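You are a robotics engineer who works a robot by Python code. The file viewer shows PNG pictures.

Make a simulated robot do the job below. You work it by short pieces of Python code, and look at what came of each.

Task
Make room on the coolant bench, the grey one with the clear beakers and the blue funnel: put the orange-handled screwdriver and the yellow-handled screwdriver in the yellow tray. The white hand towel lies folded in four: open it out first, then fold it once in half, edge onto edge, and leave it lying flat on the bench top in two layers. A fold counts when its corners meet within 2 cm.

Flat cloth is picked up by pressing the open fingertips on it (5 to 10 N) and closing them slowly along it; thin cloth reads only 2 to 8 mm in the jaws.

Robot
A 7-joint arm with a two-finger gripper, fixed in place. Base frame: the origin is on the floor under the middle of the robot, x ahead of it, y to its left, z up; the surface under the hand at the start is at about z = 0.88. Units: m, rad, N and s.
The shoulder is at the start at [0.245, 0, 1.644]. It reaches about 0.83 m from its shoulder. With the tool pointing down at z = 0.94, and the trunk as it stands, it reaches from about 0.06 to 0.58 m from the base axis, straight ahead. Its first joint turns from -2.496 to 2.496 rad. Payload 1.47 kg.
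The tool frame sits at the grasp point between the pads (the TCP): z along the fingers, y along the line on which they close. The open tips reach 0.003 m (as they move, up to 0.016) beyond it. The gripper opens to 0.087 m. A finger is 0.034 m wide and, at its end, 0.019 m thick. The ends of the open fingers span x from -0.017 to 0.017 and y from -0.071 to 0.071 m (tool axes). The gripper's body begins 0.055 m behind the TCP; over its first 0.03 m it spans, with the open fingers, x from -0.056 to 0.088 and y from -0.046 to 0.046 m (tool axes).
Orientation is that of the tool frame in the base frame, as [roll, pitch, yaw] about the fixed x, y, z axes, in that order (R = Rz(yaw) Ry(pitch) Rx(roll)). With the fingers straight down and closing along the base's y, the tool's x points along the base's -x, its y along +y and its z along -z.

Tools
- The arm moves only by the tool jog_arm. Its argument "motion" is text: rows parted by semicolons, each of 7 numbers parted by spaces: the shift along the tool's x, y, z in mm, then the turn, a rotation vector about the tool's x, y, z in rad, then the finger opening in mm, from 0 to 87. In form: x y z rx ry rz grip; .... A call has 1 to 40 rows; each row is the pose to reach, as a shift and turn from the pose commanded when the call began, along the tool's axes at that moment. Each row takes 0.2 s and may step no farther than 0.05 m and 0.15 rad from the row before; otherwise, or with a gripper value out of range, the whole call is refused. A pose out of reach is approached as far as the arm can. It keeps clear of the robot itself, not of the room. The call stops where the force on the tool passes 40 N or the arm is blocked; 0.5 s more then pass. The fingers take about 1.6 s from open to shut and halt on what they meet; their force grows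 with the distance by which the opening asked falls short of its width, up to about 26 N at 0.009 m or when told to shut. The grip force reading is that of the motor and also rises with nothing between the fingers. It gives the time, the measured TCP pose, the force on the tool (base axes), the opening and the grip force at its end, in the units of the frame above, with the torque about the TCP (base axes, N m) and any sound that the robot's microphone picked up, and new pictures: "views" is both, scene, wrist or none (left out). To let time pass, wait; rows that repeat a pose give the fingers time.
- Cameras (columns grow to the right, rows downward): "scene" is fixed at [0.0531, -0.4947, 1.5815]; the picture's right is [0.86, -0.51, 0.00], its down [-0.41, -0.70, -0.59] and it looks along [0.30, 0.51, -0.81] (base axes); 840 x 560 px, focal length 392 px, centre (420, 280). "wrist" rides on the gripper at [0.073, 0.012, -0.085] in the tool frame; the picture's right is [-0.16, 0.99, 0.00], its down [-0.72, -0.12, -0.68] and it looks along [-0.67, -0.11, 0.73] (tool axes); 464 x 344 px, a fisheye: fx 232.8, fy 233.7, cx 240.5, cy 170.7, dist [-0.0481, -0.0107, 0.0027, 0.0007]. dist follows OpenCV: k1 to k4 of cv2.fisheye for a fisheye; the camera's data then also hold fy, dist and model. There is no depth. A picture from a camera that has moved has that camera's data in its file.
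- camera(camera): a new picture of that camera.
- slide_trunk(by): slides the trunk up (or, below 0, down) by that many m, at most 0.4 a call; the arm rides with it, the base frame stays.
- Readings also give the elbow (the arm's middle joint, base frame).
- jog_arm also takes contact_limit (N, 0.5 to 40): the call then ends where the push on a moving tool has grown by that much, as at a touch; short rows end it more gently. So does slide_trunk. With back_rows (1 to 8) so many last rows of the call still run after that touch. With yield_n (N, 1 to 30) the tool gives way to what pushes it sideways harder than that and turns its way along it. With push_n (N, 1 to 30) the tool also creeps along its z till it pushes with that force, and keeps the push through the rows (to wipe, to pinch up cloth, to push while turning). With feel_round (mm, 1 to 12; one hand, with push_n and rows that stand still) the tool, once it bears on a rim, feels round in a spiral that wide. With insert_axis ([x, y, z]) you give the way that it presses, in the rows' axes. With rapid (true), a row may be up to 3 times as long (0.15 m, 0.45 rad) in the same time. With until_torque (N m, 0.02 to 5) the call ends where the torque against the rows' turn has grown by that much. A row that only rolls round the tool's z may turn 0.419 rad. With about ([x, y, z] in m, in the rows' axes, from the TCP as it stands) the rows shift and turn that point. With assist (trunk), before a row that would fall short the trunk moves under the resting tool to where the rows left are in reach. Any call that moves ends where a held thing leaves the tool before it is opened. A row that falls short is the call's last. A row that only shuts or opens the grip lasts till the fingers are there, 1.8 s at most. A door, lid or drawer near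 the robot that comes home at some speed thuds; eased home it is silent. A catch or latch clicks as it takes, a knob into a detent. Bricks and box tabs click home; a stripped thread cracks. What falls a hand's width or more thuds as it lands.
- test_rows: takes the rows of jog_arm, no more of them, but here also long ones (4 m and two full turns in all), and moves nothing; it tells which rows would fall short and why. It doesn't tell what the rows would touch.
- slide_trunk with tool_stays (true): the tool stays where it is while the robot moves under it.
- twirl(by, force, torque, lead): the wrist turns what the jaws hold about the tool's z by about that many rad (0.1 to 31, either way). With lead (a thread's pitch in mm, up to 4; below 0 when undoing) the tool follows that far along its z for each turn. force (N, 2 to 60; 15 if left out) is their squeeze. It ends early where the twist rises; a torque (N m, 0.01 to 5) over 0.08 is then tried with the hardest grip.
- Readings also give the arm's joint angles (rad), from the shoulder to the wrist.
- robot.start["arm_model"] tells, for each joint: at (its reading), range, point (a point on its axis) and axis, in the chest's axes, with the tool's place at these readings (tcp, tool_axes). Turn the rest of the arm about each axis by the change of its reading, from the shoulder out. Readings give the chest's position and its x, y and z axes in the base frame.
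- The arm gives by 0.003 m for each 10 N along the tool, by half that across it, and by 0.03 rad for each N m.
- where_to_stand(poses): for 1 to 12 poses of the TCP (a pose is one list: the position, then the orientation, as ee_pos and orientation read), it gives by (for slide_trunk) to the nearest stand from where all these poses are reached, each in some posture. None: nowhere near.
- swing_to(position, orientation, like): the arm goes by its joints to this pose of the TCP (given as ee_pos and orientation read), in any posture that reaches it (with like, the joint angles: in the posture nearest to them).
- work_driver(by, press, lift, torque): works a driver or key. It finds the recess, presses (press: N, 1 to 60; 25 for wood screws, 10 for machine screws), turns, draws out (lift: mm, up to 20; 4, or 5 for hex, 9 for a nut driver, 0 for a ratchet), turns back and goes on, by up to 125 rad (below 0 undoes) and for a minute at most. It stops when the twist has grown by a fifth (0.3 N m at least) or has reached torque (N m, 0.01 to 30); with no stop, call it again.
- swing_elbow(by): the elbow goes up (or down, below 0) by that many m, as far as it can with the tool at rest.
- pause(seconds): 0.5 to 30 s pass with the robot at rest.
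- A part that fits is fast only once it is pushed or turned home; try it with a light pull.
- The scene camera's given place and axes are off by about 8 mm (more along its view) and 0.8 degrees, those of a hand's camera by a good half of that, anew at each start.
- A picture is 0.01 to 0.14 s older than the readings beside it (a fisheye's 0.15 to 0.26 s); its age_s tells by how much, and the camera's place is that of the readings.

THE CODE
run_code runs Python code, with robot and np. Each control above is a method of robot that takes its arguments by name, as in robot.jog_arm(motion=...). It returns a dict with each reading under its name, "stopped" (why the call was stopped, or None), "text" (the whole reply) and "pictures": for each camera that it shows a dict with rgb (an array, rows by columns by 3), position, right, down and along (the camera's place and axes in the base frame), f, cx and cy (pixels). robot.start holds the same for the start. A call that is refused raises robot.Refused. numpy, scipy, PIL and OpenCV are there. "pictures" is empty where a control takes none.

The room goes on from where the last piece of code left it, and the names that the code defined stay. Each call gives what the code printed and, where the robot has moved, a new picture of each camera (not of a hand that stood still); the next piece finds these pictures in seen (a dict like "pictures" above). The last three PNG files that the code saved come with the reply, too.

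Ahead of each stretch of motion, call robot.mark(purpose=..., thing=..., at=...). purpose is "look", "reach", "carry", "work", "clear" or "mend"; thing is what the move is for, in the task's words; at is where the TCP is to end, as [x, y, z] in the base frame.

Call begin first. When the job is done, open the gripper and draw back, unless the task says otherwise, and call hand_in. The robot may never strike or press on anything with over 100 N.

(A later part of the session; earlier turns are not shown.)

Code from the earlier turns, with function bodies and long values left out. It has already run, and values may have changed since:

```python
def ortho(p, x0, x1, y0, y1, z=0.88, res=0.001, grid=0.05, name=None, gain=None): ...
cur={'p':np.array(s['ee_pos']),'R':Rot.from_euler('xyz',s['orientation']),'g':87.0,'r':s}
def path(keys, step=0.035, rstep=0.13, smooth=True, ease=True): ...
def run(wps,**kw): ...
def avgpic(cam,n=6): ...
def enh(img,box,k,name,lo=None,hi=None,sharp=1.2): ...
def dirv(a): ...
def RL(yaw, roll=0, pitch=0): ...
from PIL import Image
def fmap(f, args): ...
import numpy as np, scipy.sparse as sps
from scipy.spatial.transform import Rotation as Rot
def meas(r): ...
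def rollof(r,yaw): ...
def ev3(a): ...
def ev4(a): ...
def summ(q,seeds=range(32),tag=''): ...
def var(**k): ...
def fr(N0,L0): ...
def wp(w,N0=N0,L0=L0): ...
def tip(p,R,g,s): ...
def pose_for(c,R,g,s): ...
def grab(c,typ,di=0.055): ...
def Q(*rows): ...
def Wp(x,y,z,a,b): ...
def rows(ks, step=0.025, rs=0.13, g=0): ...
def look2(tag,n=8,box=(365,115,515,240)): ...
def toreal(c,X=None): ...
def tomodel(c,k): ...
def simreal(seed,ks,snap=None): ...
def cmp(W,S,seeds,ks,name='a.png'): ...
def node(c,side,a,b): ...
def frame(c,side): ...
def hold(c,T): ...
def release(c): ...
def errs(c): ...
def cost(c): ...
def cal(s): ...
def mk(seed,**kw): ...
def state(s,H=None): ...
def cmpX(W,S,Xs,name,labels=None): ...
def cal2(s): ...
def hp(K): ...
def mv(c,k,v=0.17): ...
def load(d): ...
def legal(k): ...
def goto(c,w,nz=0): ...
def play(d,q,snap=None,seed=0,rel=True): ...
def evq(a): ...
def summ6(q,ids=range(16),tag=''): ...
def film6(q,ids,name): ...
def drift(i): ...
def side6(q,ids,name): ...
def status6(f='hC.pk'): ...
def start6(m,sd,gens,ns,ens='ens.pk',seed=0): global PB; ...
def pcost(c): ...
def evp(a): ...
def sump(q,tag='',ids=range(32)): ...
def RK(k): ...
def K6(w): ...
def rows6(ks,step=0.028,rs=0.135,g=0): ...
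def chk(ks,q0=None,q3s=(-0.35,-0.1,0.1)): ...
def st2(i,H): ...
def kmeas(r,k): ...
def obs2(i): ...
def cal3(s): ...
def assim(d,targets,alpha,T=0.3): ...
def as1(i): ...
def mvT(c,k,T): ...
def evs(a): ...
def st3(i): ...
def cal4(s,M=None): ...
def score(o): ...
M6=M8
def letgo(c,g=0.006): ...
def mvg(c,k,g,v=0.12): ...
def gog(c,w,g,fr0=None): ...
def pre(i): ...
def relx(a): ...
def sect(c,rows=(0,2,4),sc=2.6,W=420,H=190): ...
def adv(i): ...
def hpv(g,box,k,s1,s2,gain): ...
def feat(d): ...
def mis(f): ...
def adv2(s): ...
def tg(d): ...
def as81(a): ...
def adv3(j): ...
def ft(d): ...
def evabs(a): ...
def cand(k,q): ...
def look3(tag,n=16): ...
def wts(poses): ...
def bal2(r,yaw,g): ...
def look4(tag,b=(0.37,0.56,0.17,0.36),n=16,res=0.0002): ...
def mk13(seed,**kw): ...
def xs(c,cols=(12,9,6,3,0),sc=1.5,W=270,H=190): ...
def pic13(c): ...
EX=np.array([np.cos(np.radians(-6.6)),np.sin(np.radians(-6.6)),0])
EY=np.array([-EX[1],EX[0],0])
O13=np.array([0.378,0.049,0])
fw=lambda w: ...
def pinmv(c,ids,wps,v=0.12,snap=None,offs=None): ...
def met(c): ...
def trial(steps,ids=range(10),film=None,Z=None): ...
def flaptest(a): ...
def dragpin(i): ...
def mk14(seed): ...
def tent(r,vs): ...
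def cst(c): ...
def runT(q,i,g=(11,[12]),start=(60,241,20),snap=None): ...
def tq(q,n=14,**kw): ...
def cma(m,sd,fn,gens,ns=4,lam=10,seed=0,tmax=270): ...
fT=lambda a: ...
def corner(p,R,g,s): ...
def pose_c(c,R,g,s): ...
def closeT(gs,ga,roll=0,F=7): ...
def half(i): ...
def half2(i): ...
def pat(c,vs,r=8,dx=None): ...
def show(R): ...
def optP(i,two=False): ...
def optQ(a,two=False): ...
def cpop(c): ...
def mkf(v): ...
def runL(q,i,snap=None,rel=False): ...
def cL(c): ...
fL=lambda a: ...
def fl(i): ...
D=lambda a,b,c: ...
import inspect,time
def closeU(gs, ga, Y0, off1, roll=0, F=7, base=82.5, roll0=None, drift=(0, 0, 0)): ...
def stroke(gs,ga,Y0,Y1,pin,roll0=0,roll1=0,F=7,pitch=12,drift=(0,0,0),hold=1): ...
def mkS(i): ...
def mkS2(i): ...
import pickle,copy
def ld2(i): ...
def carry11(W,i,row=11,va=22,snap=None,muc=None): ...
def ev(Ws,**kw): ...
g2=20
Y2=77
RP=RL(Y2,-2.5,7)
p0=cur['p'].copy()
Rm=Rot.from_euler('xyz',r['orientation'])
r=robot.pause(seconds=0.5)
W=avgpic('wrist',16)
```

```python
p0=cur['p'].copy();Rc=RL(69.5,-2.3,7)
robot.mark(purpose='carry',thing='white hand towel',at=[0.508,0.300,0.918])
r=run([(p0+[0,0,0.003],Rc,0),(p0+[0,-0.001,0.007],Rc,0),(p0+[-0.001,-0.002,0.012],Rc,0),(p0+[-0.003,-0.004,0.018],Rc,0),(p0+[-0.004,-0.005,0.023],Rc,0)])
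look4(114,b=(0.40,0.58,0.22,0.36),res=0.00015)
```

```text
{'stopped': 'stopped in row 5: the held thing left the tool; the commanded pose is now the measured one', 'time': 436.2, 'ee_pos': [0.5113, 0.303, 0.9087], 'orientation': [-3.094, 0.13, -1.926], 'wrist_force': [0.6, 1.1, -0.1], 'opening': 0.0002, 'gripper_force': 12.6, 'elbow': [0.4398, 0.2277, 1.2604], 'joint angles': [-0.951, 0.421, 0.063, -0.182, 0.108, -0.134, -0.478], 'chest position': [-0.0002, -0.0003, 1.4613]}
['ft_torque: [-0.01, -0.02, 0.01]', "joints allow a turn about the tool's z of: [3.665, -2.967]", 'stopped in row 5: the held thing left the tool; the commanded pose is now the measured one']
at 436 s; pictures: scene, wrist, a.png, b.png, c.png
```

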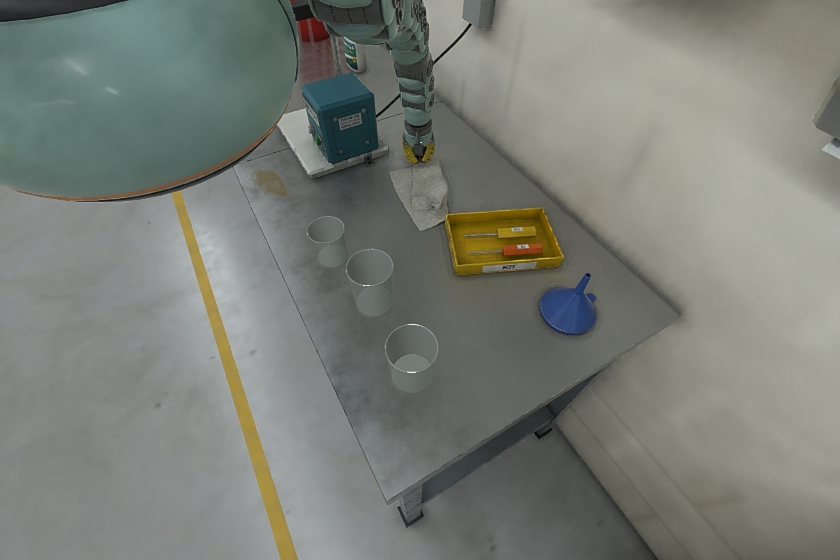

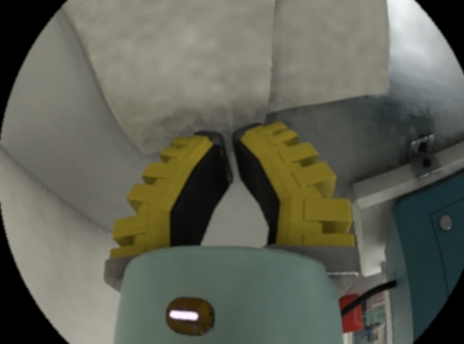

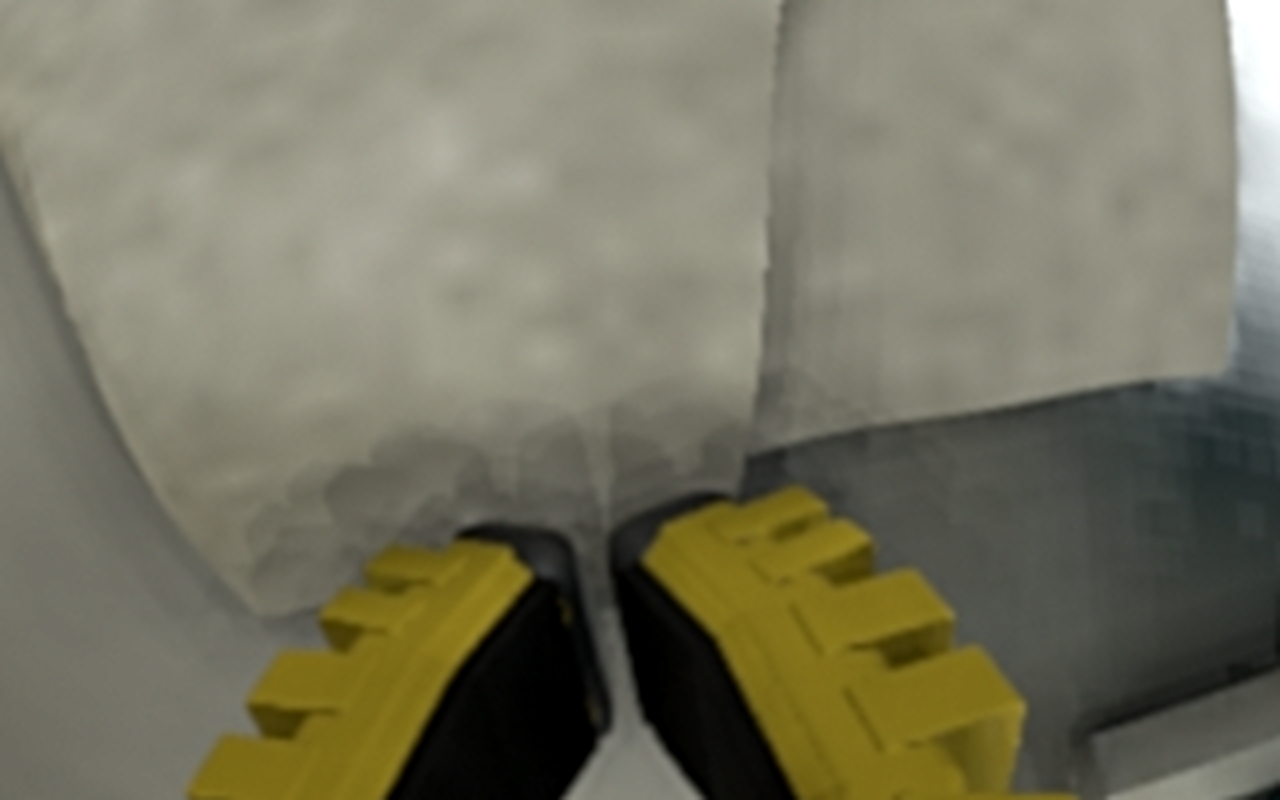

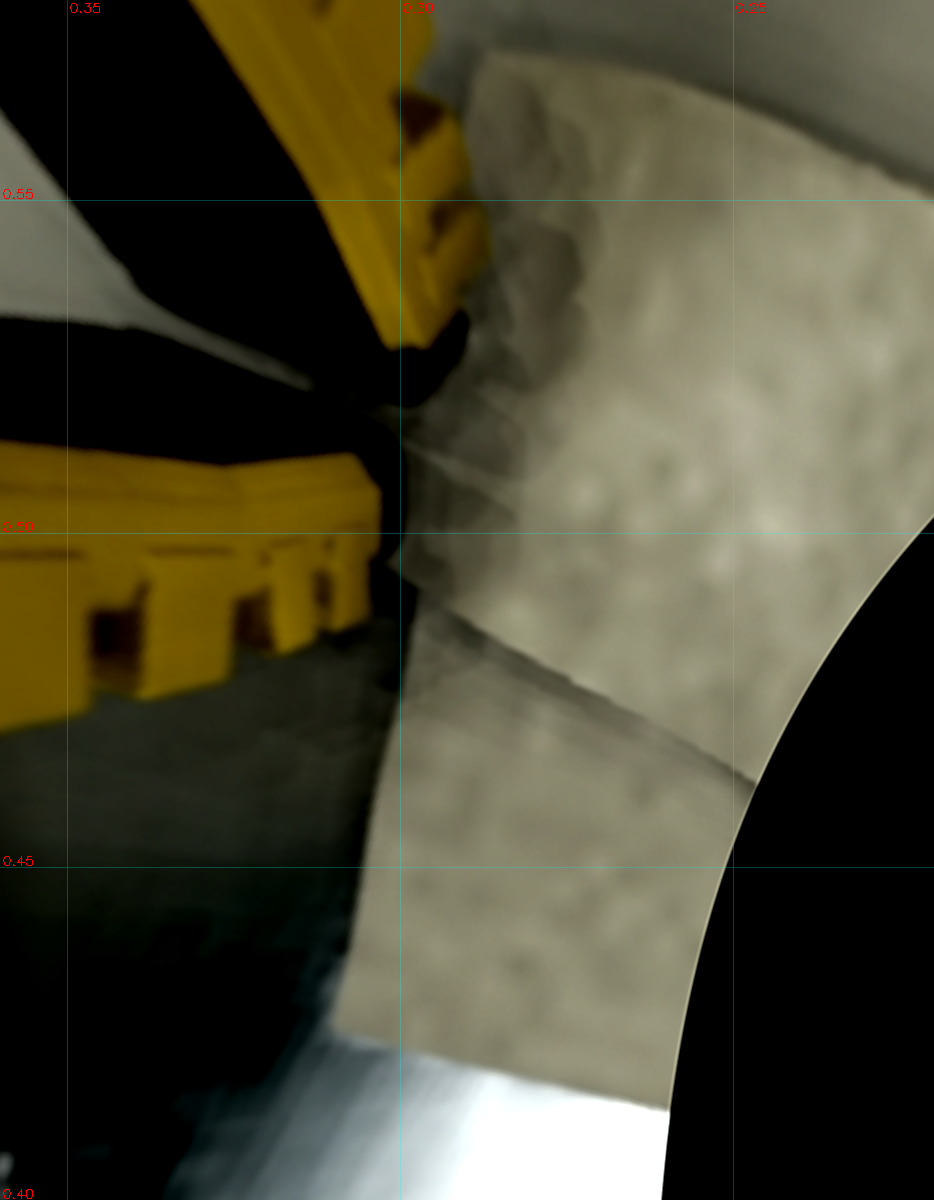

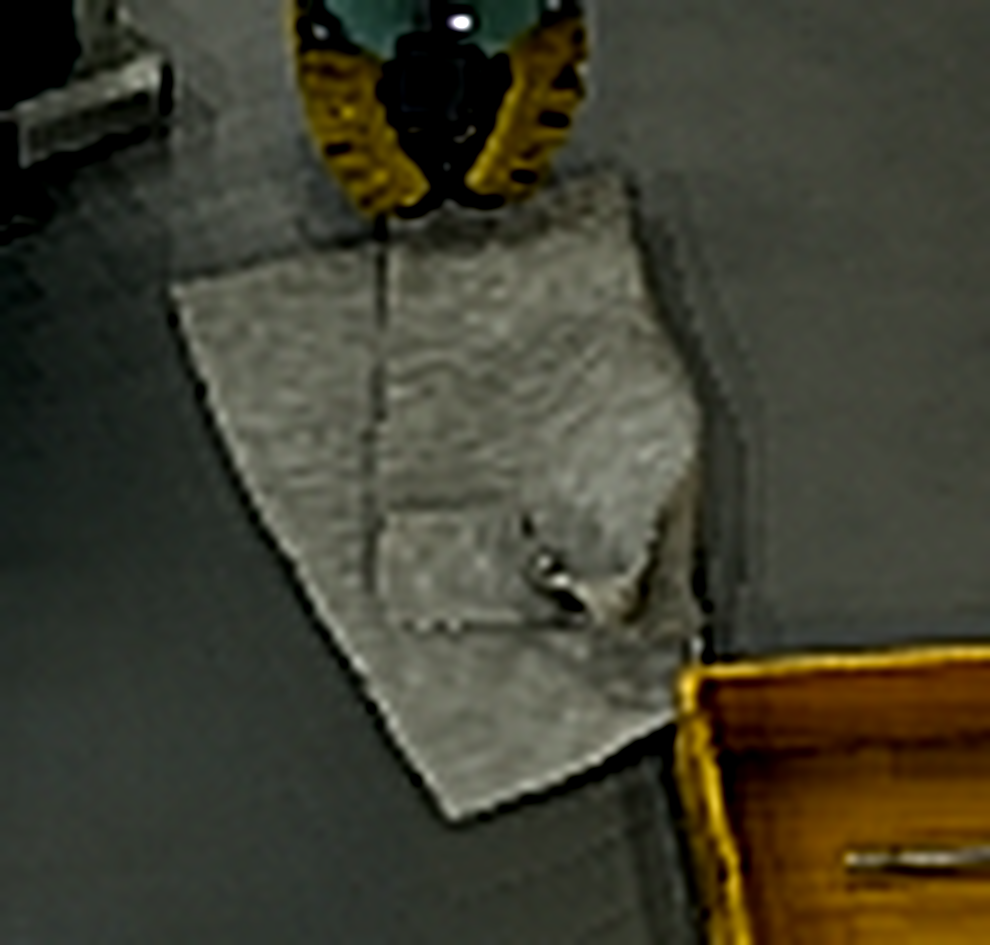

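```python
g3=10;Y3=65;R3=RL(Y3,-1.0,1)
cr=np.array([0.494,0.300,0.884])+0.013*np.array([-0.49,-0.87,0])+0.002*np.array([0.87,-0.49,0])
p3=pose_for(cr+[0,0,0.014],R3,g3,-1);print(p3,tip(p3,R3,g3,1),tip(p3,R3,g3,-1))
robot.mark(purpose='mend',thing='white hand towel',at=[round(float(v),3) for v in p3-[0,0,0.014]])
p0=cur['p'].copy();cur['g']=0
w=path([(p0+[-0.008,-0.001,0.010],RL(68,-2,5),5),(p3+[0.006,0,0.004],R3,g3),(p3,R3,g3)],step=0.012)
r=run(w+[w[-1]])
look4(115,b=(0.40,0.58,0.22,0.36),res=0.00015)
```

```text
[0.47231534 0.29534624 0.91410887] [0.45602295 0.30325998 0.89735775] [0.48937 0.28771 0.898  ]
{'stopped': None, 'time': 438.2, 'ee_pos': [0.4735, 0.2963, 0.9135], 'orientation': [-3.12, 0.017, -2.001], 'wrist_force': [0.4, 0.2, -0.1], 'opening': 0.012, 'gripper_force': 5.1, 'elbow': [0.4203, 0.2447, 1.2709], 'joint angles': [-1.08, 0.438, 0.098, -0.204, 0.072, -0.162, -0.312], 'chest position': [-0.0003, -0.0004, 1.4613]}
['ft_torque: [0.0, 0.03, -0.04]', "joints allow a turn about the tool's z of: [3.491, -3.142]"]
at 438 s; pictures: scene, wrist, a.png, b.png, c.png
```

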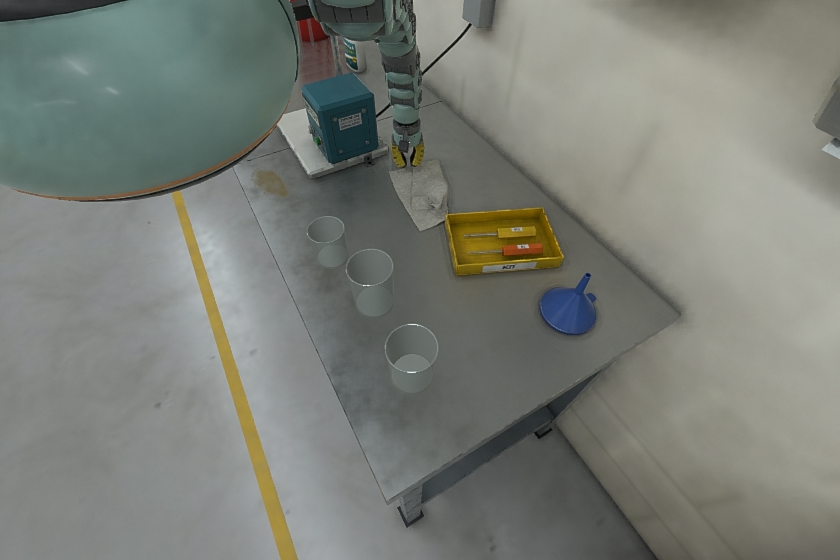

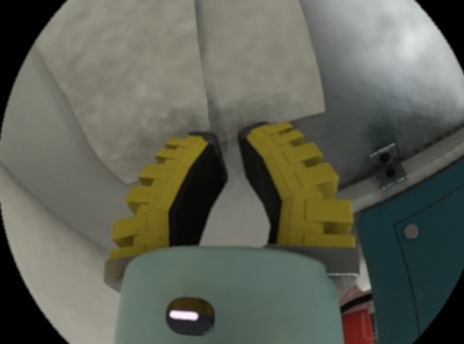

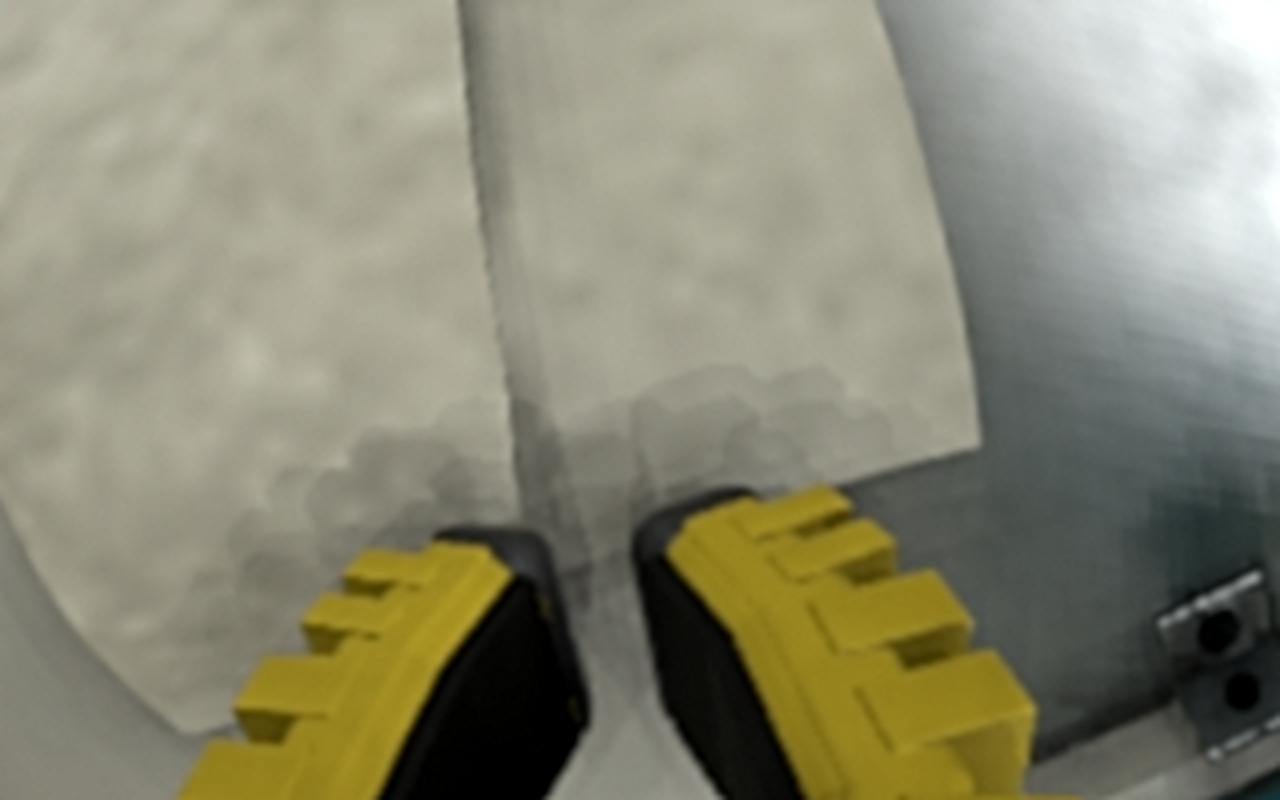

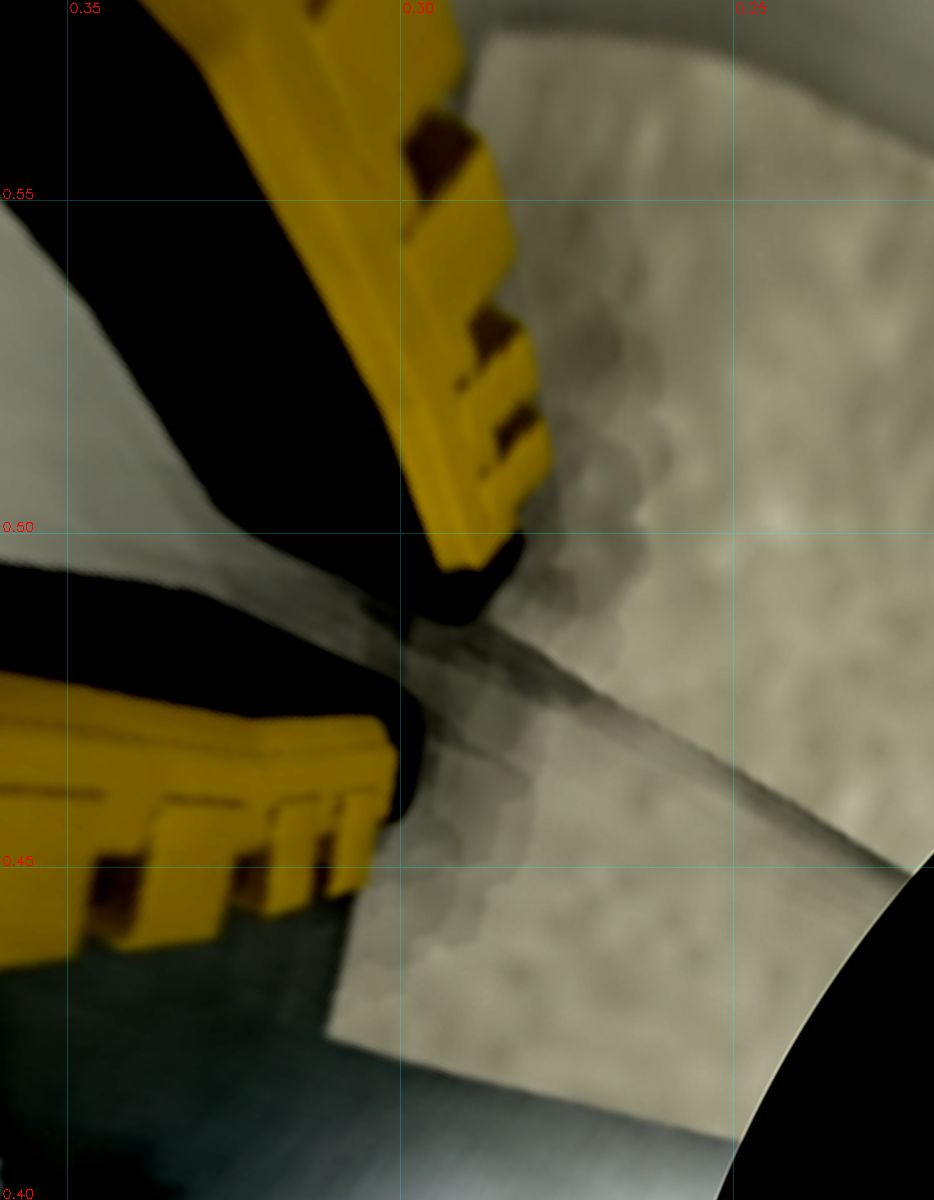

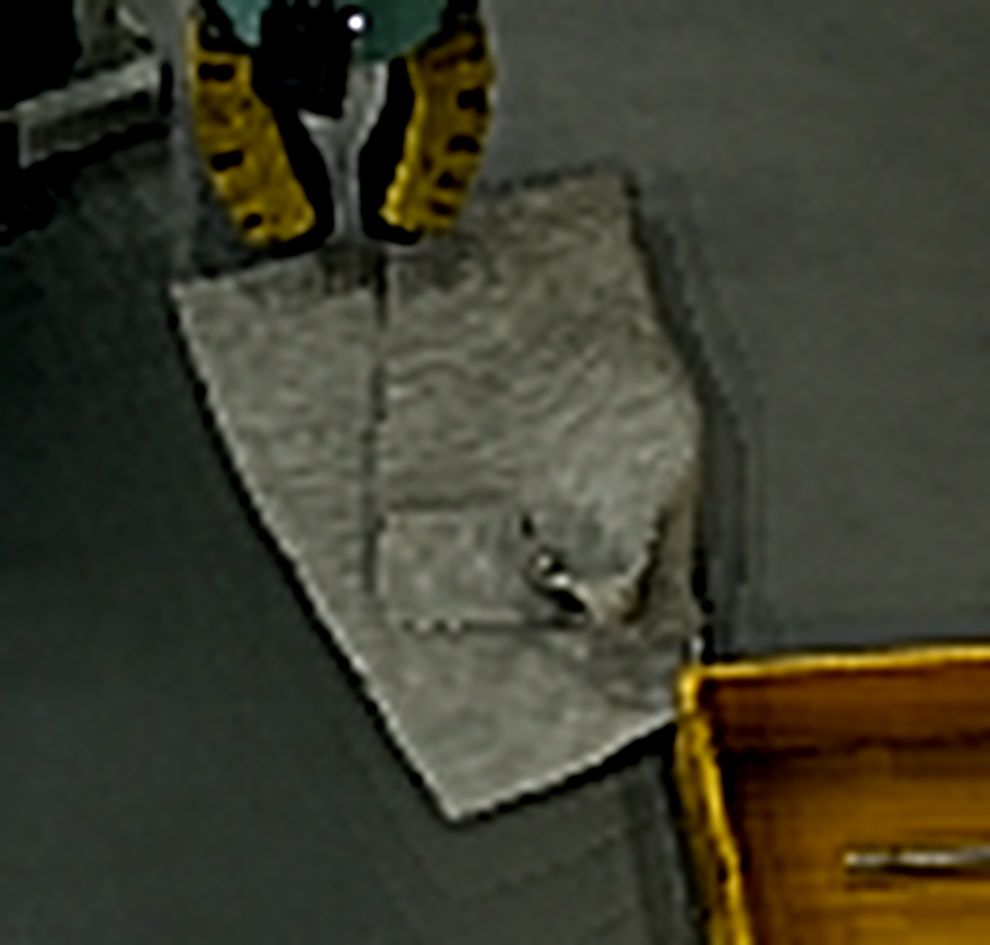

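```python
robot.mark(purpose='mend',thing='white hand towel',at=[0.478,0.293,0.898])
o3=dirv(Y3+90);p0=cur['p'].copy()
r=run([(p0+o3*0.004*min(1,d/0.006)+[0,-0.001,-d],R3,g3) for d in (0.003,0.006,0.009,0.012,0.015,0.018)],contact_limit=4)
print(bal2(r,Y3,g3))
r=run([(cur['p'],R3,g3)]*2,push_n=6);print(bal2(r,Y3,g3),rollof(r,Y3))
cur['R']=R3
r=stroke([14,18,22,26],g3,Y3,Y3,1,-1,-1,F=6,pitch=1)
look4(116,b=(0.40,0.58,0.22,0.36),res=0.00015)
```

```text
{'stopped': None, 'time': 440.0, 'ee_pos': [0.471, 0.2964, 0.8974], 'orientation': [-3.12, 0.018, -2.002], 'wrist_force': [-0.2, 0.3, 1.5], 'opening': 0.0124, 'gripper_force': 5.5, 'elbow': [0.413, 0.2413, 1.2504], 'joint angles': [-1.08, 0.408, 0.087, -0.169, 0.084, -0.176, -0.295], 'chest position': [-0.0002, -0.0003, 1.4613]}
['ft_torque: [-0.02, -0.02, 0.01]', "joints allow a turn about the tool's z of: [3.316, -2.967]"]
(np.float64(1.5), np.float64(-21.1), np.float64(0.3), 'half span', 18.4)
{'stopped': None, 'time': 440.5, 'ee_pos': [0.4712, 0.2962, 0.8969], 'orientation': [-3.121, 0.017, -2.001], 'wrist_force': [-0.5, 0.7, 5.1], 'opening': 0.0124, 'gripper_force': 4.9, 'elbow': [0.4097, 0.2423, 1.2484], 'joint angles': [-1.08, 0.405, 0.087, -0.168, 0.084, -0.178, -0.295], 'chest position': [-0.0001, -0.0003, 1.4614]}
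['mean force: [0.33, 0.4, 3.41]', 'ft_torque: [-0.06, -0.01, -0.01]', "joints allow a turn about the tool's z of: [3.491, -2.967]"]
(np.float64(5.1), np.float64(-9.2), np.float64(0.7), 'half span', 18.4) (np.float64(-1.1737987182004117), np.float64(0.9809869995055157))
{'stopped': None, 'time': 441.9, 'ee_pos': [0.4776, 0.2952, 0.8976], 'orientation': [-3.126, 0.021, -1.999], 'wrist_force': [-0.1, 1.5, 6.0], 'opening': 0.0275, 'gripper_force': 3.6, 'elbow': [0.4186, 0.2368, 1.2481], 'joint angles': [-1.049, 0.405, 0.082, -0.162, 0.093, -0.182, -0.325], 'chest position': [-0.0001, -0.0002, 1.4613]}
['ft_torque: [-0.03, 0.03, 0.01]', "joints allow a turn about the tool's z of: [3.316, -2.967]"]
(np.float64(6.0), np.float64(0.5), np.float64(0.7), 'half span', 26.6) (np.float64(-0.8835490701809622), np.float64(1.2101986351303937))
at 442 s; pictures: scene, wrist, a.png, b.png, c.png
```

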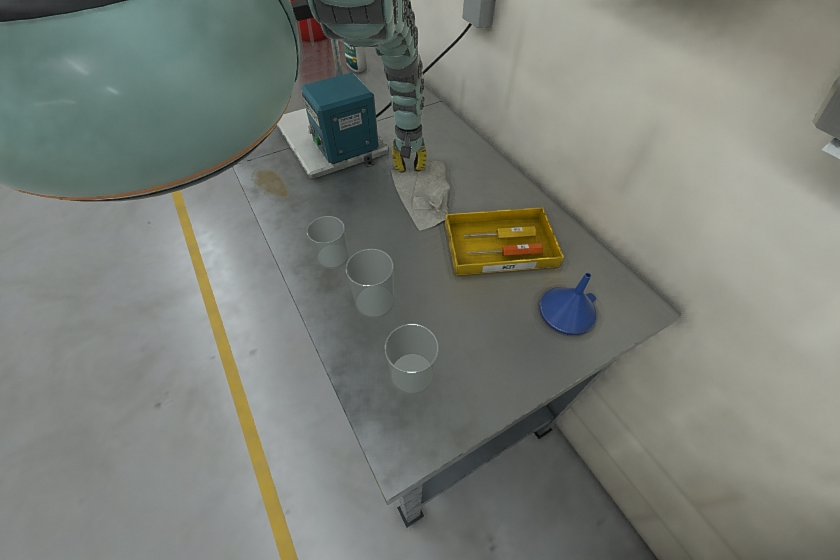

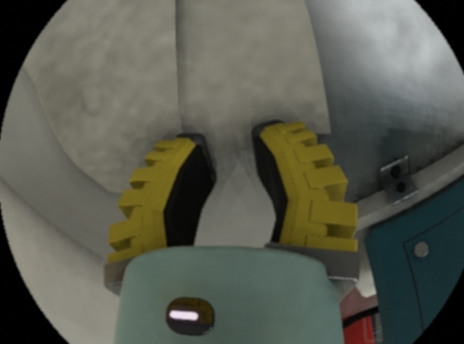

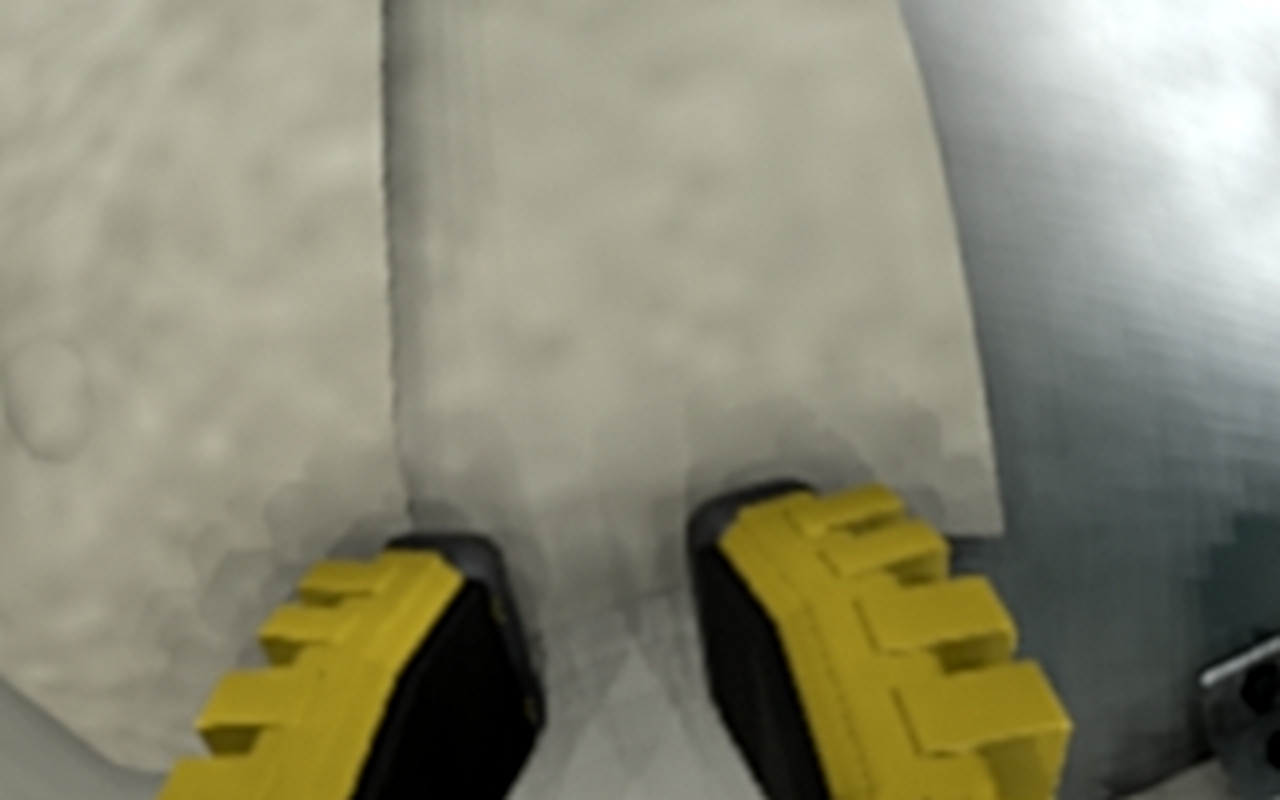

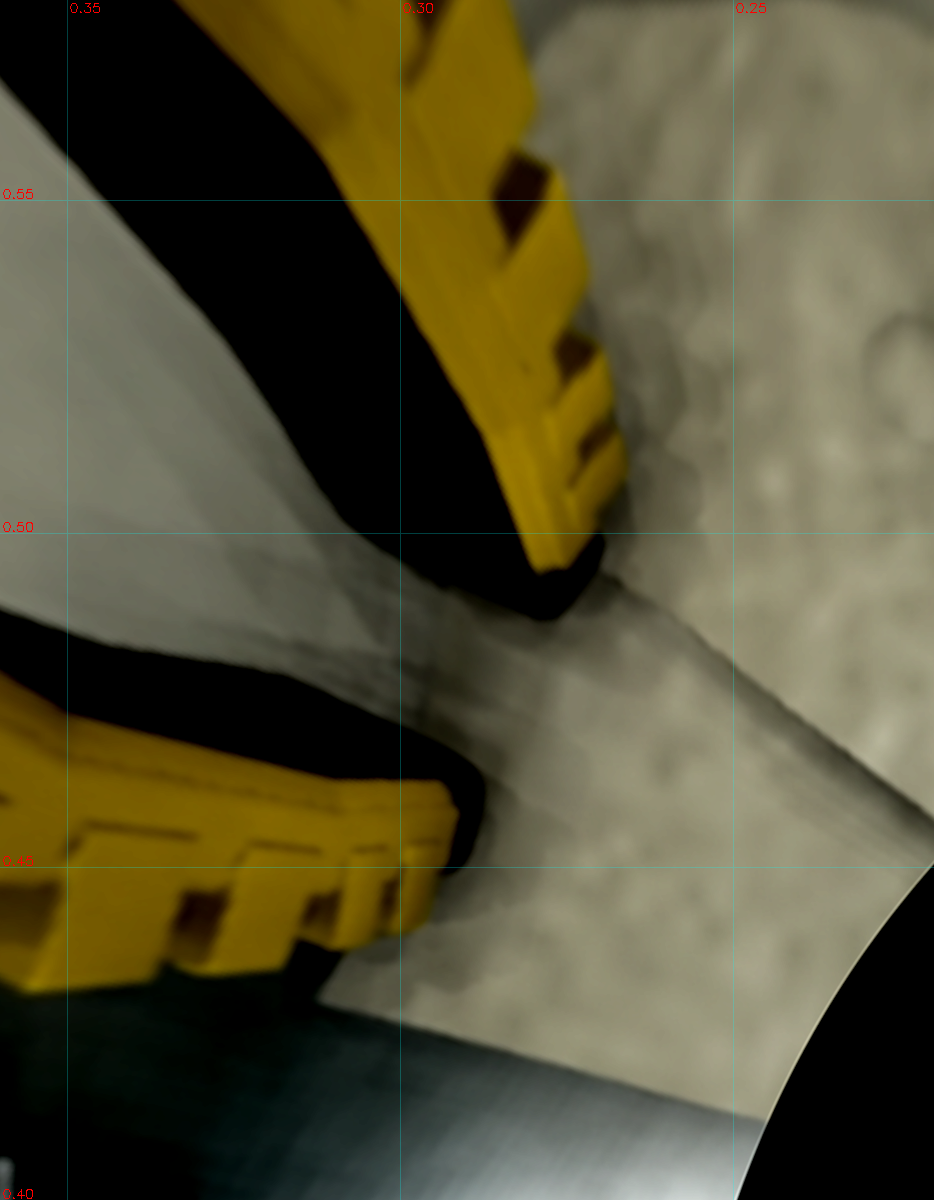

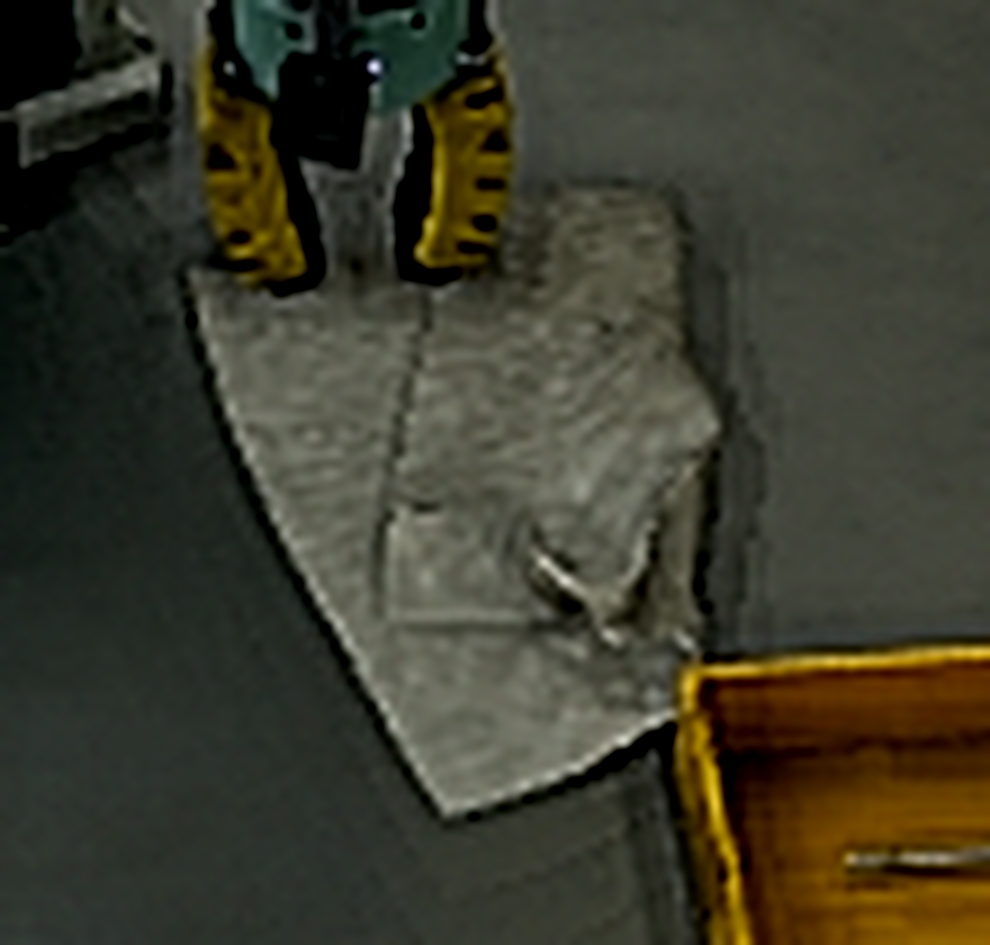

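```python
cur['R']=R3
r=stroke([30,34,38,42],26,Y3,Y3,1,-1,-1,F=6,pitch=1)
look4(117,b=(0.42,0.64,0.18,0.34),res=0.0002)
Image.fromarray(ortho(S117,0.35,0.64,0.02,0.35,z=0.885,res=0.0003,gain=(30,170))).save('a.png')
```

```text
{'stopped': None, 'time': 443.8, 'ee_pos': [0.4849, 0.2889, 0.8978], 'orientation': [-3.129, 0.01, -2.008], 'wrist_force': [0.3, 0.4, 5.9], 'opening': 0.0441, 'gripper_force': 4.9, 'elbow': [0.4217, 0.2289, 1.2482], 'joint angles': [-1.03, 0.398, 0.084, -0.152, 0.093, -0.195, -0.337], 'chest position': [-0.0, -0.0002, 1.4613]}
['ft_torque: [0.0, 0.13, -0.01]', "joints allow a turn about the tool's z of: [3.491, -2.967]"]
(np.float64(5.9), np.float64(20.2), np.float64(-0.1), 'half span', 34.9) (np.float64(-0.7219857656801789), np.float64(0.572273926538413))
at 444 s; pictures: scene, wrist, b.png, c.png, a.png
```

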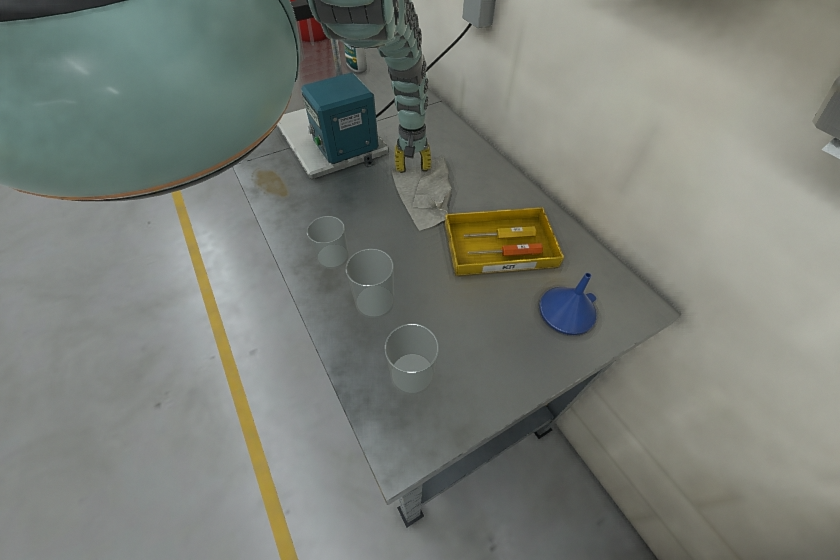

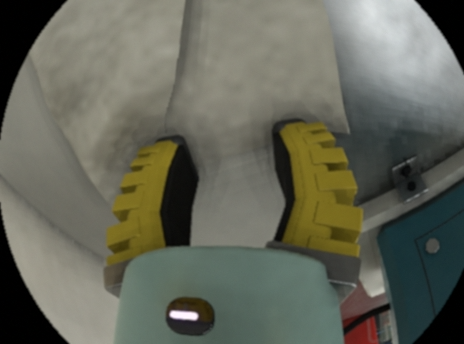

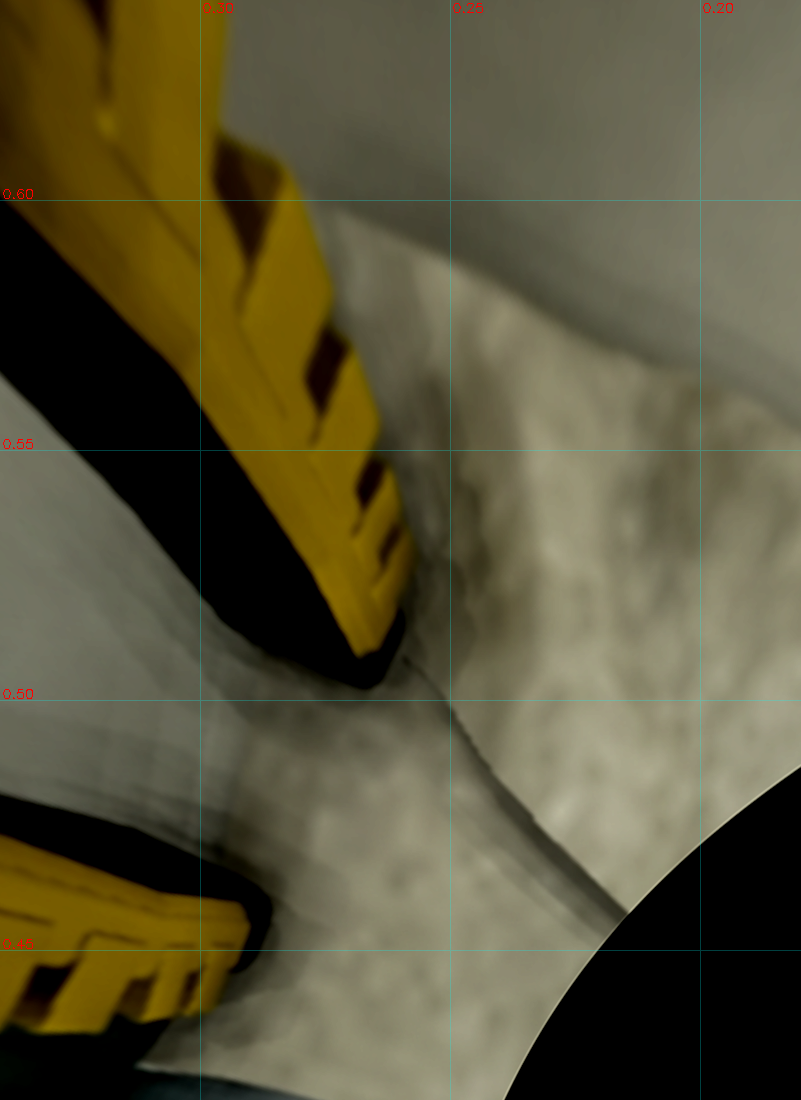

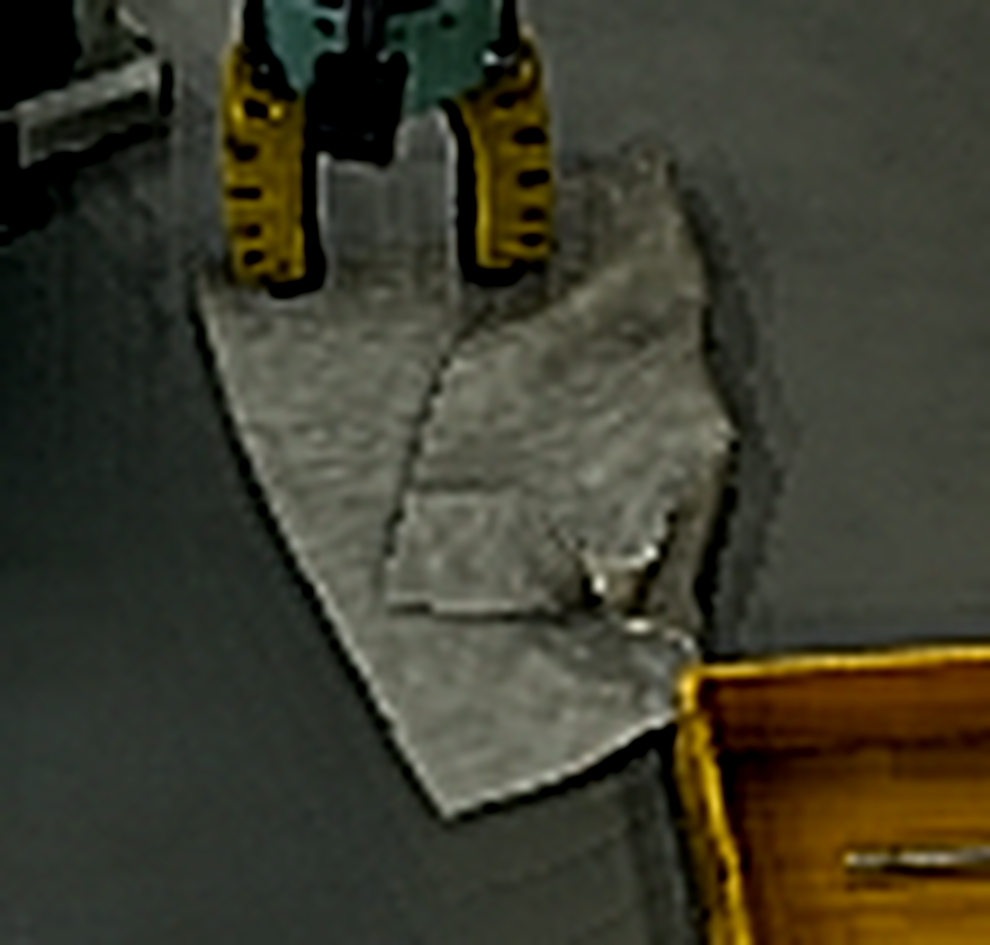

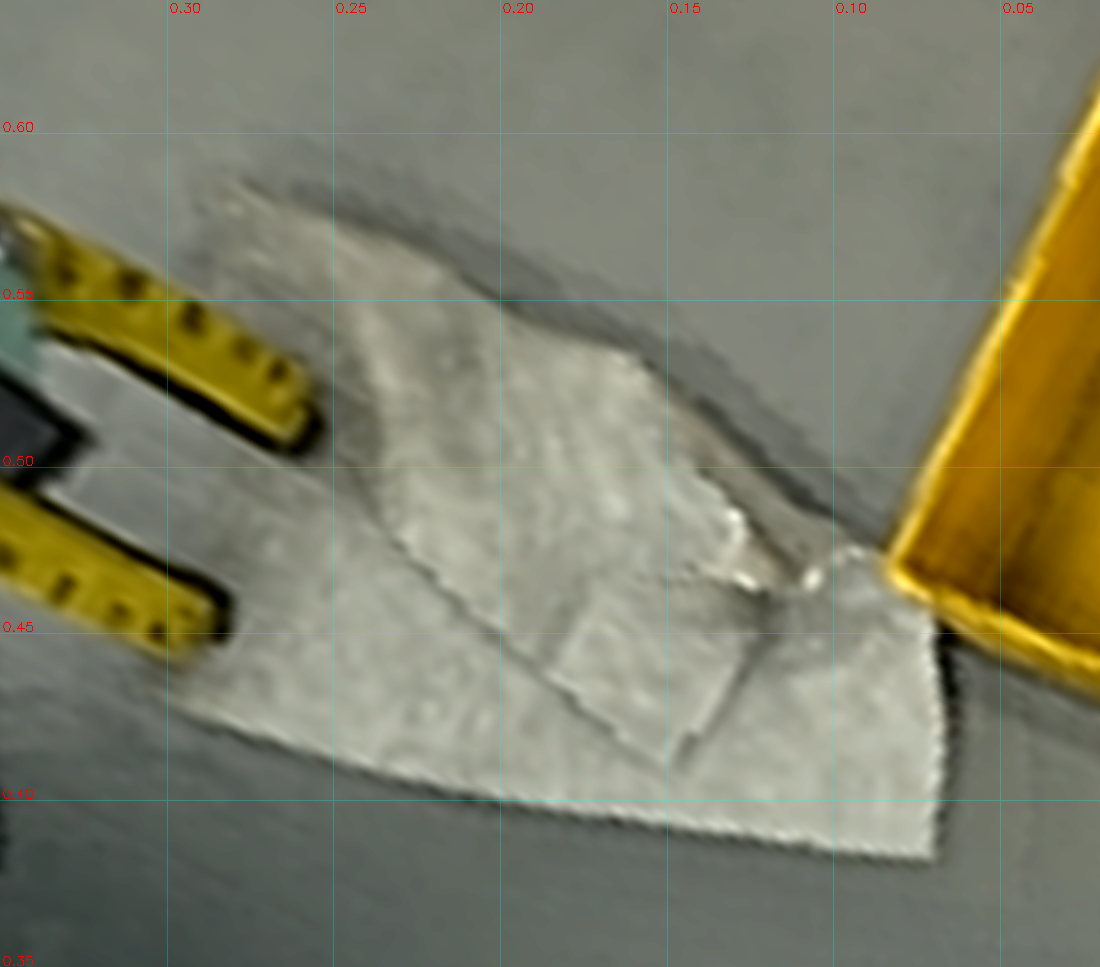

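```python
def mv2(c,ids,tg,T=0.4):
    ix=np.array([a*13+b for a,b in ids]);c.P=ix;x=c.x[ix].copy();t=np.array(tg);c.run(T,lambda f:x+(t-x)*(f*f*(3-2*f)*0.5+0.5*f));return t
def mkS3(i,Tx=98,Ty=232):
    c=ld2(i);c.muc=[0.6,0.8,1.0][(i//2)%3];X=c.x.reshape(13,13,3)
    mv2(c,[(12,12),(12,11),(1,12),(1,11),(4,12),(4,11)],[fw((Tx,Ty,3)),fw((Tx-10,Ty-17,3))]+[X[a,b].copy() for a,b in [(1,12),(1,11),(4,12),(4,11)]],0.5)
    c.P=np.array([],int);c.run(0.3);return c
Z3=[pickle.dumps(mkS3(i).__dict__) for i in range(6)]
def ld(Z,i):
    c=M6['C3'].__new__(M6['C3']);c.__dict__=pickle.loads(Z[i%len(Z)]);return c
def carry(Z,W,i,row=9,cols=(12,11),va=18,snap=None,fin=True):
    c=ld(Z,i);rs=np.random.RandomState(i+7)
    ids=[(row+d,v) for v in cols for d in (0,-1,1) if row+d<=12];ix=np.array([a*13+b for a,b in ids]);c.P=ix;x=c.x[ix].copy()
    def tg(w):
        a=np.radians(w[3]);v=np.radians(va);o={0:(0,0),-1:(19.8*np.sin(a+v),-19.8*np.cos(a+v)),1:(19.8*np.sin(a-v),-19.8*np.cos(a-v))}
        t=np.array([fw((w[0]+o[r-row][0],w[1]+(vv-cols[0])*19.83,w[2]+o[r-row][1])) for r,vv in ids]);t[:,2]=np.maximum(t[:,2],0.003);return t
    w0=(x[0]-O13);W=np.array([(w0@EX*1000,w0@EY*1000,24,0)]+list(W),float);W[1:,:3]+=rs.randn(3)*[2,2,1]
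    for k,w in enumerate(W):
        if k>=len(W)-3:   # aim from where the lower corner now lies
            L=c.x[12]-O13;w=w+[L@EX*1000,L@EY*1000-238,0,0]
        t=tg(w);x0=x.copy();c.run(0.1+np.linalg.norm(t[0]-x0[0])/0.12,lambda f:x0+(t-x0)*(f*f*(3-2*f)*0.5+0.5*f));x=t;snap and snap(c)
    if fin:
        X=c.x.reshape(13,13,3).copy();rr=min(row+2,12);pin=[(row-1,v) for v in cols]+[(13-row,v) for v in cols];mvv=[(rr,v) for v in cols]
        d=max(0,19.83*(rr-row+1)-1-np.linalg.norm(X[row-1,12,:2]-X[rr,12,:2])*1000)/1000
        mv2(c,pin+mvv,[np.r_[X[a,b,:2],0.003 if a>6 else 0] for a,b in pin]+[np.r_[(X[a,b]-EX*d)[:2],0.003] for a,b in mvv],0.4)
    c.P=np.array([],int);c.run(0.4);snap and snap(c);return c
def ev(Z,Ws,**kw):
    def f(a):
        c=carry(Z,Ws[a[0]],a[1],**kw);return np.r_[met(c),round((c.x[12]-O13)@EX*1000)]
    R=np.array(fmap(f,[(k,i) for k in range(len(Ws)) for i in range(6)])).reshape(len(Ws),6,-1).astype(int)
    for k,M in enumerate(R): print(k,'Tx',M[:,2],'Ty',M[:,3].mean().round(),'R',M[:,0].mean().round(),M[:,1].mean().round(),'r6',M[:,4:9].min(1),'mid',M[:,9],'z',M[:,10],'L',M[:,11].mean().round())
Ws=[[(135,238,h*0.7,0),(90,238,h,0),(xm,240,h*0.9,0),(55,240,48,0),(75,238,25,0)] for h in (70,90) for xm in (40,15)]
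t0=time.time();ev(Z3,Ws);print(time.time()-t0)
ims=[];carry(Z3,Ws[2],2,snap=lambda c:ims.append(pic13(c)));Image.fromarray(np.hstack(ims)).save('a.png')
```

```text
0 Tx [44  5 53 -2 47 11] Ty 8.0 R 8.0 29.0 r6 [ 93 103  89  79 106  71] mid [55  0 26 55 47 60] z [36 20 35 43 42 39] L -47.0
1 Tx [-3 36 13 65 52  3] Ty 27.0 R 6.0 33.0 r6 [70 84 72 58 98 71] mid [52 31 22 71 28 60] z [32 45 39 39 43 43] L -64.0
2 Tx [ 8 62 -8  1 24 33] Ty 24.0 R 3.0 46.0 r6 [ 79 104  73  66  84 101] mid [84 32 56 82 51 60] z [34 44 41 40 45 36] L -20.0
3 Tx [21 48 54 28 12 36] Ty 13.0 R 7.0 40.0 r6 [42 80 76 54 35 83] mid [77 59 78 53 48 41] z [38 45 32 48 46 32] L -50.0
15.414500951766968
at 444 s; pictures: a.png
```

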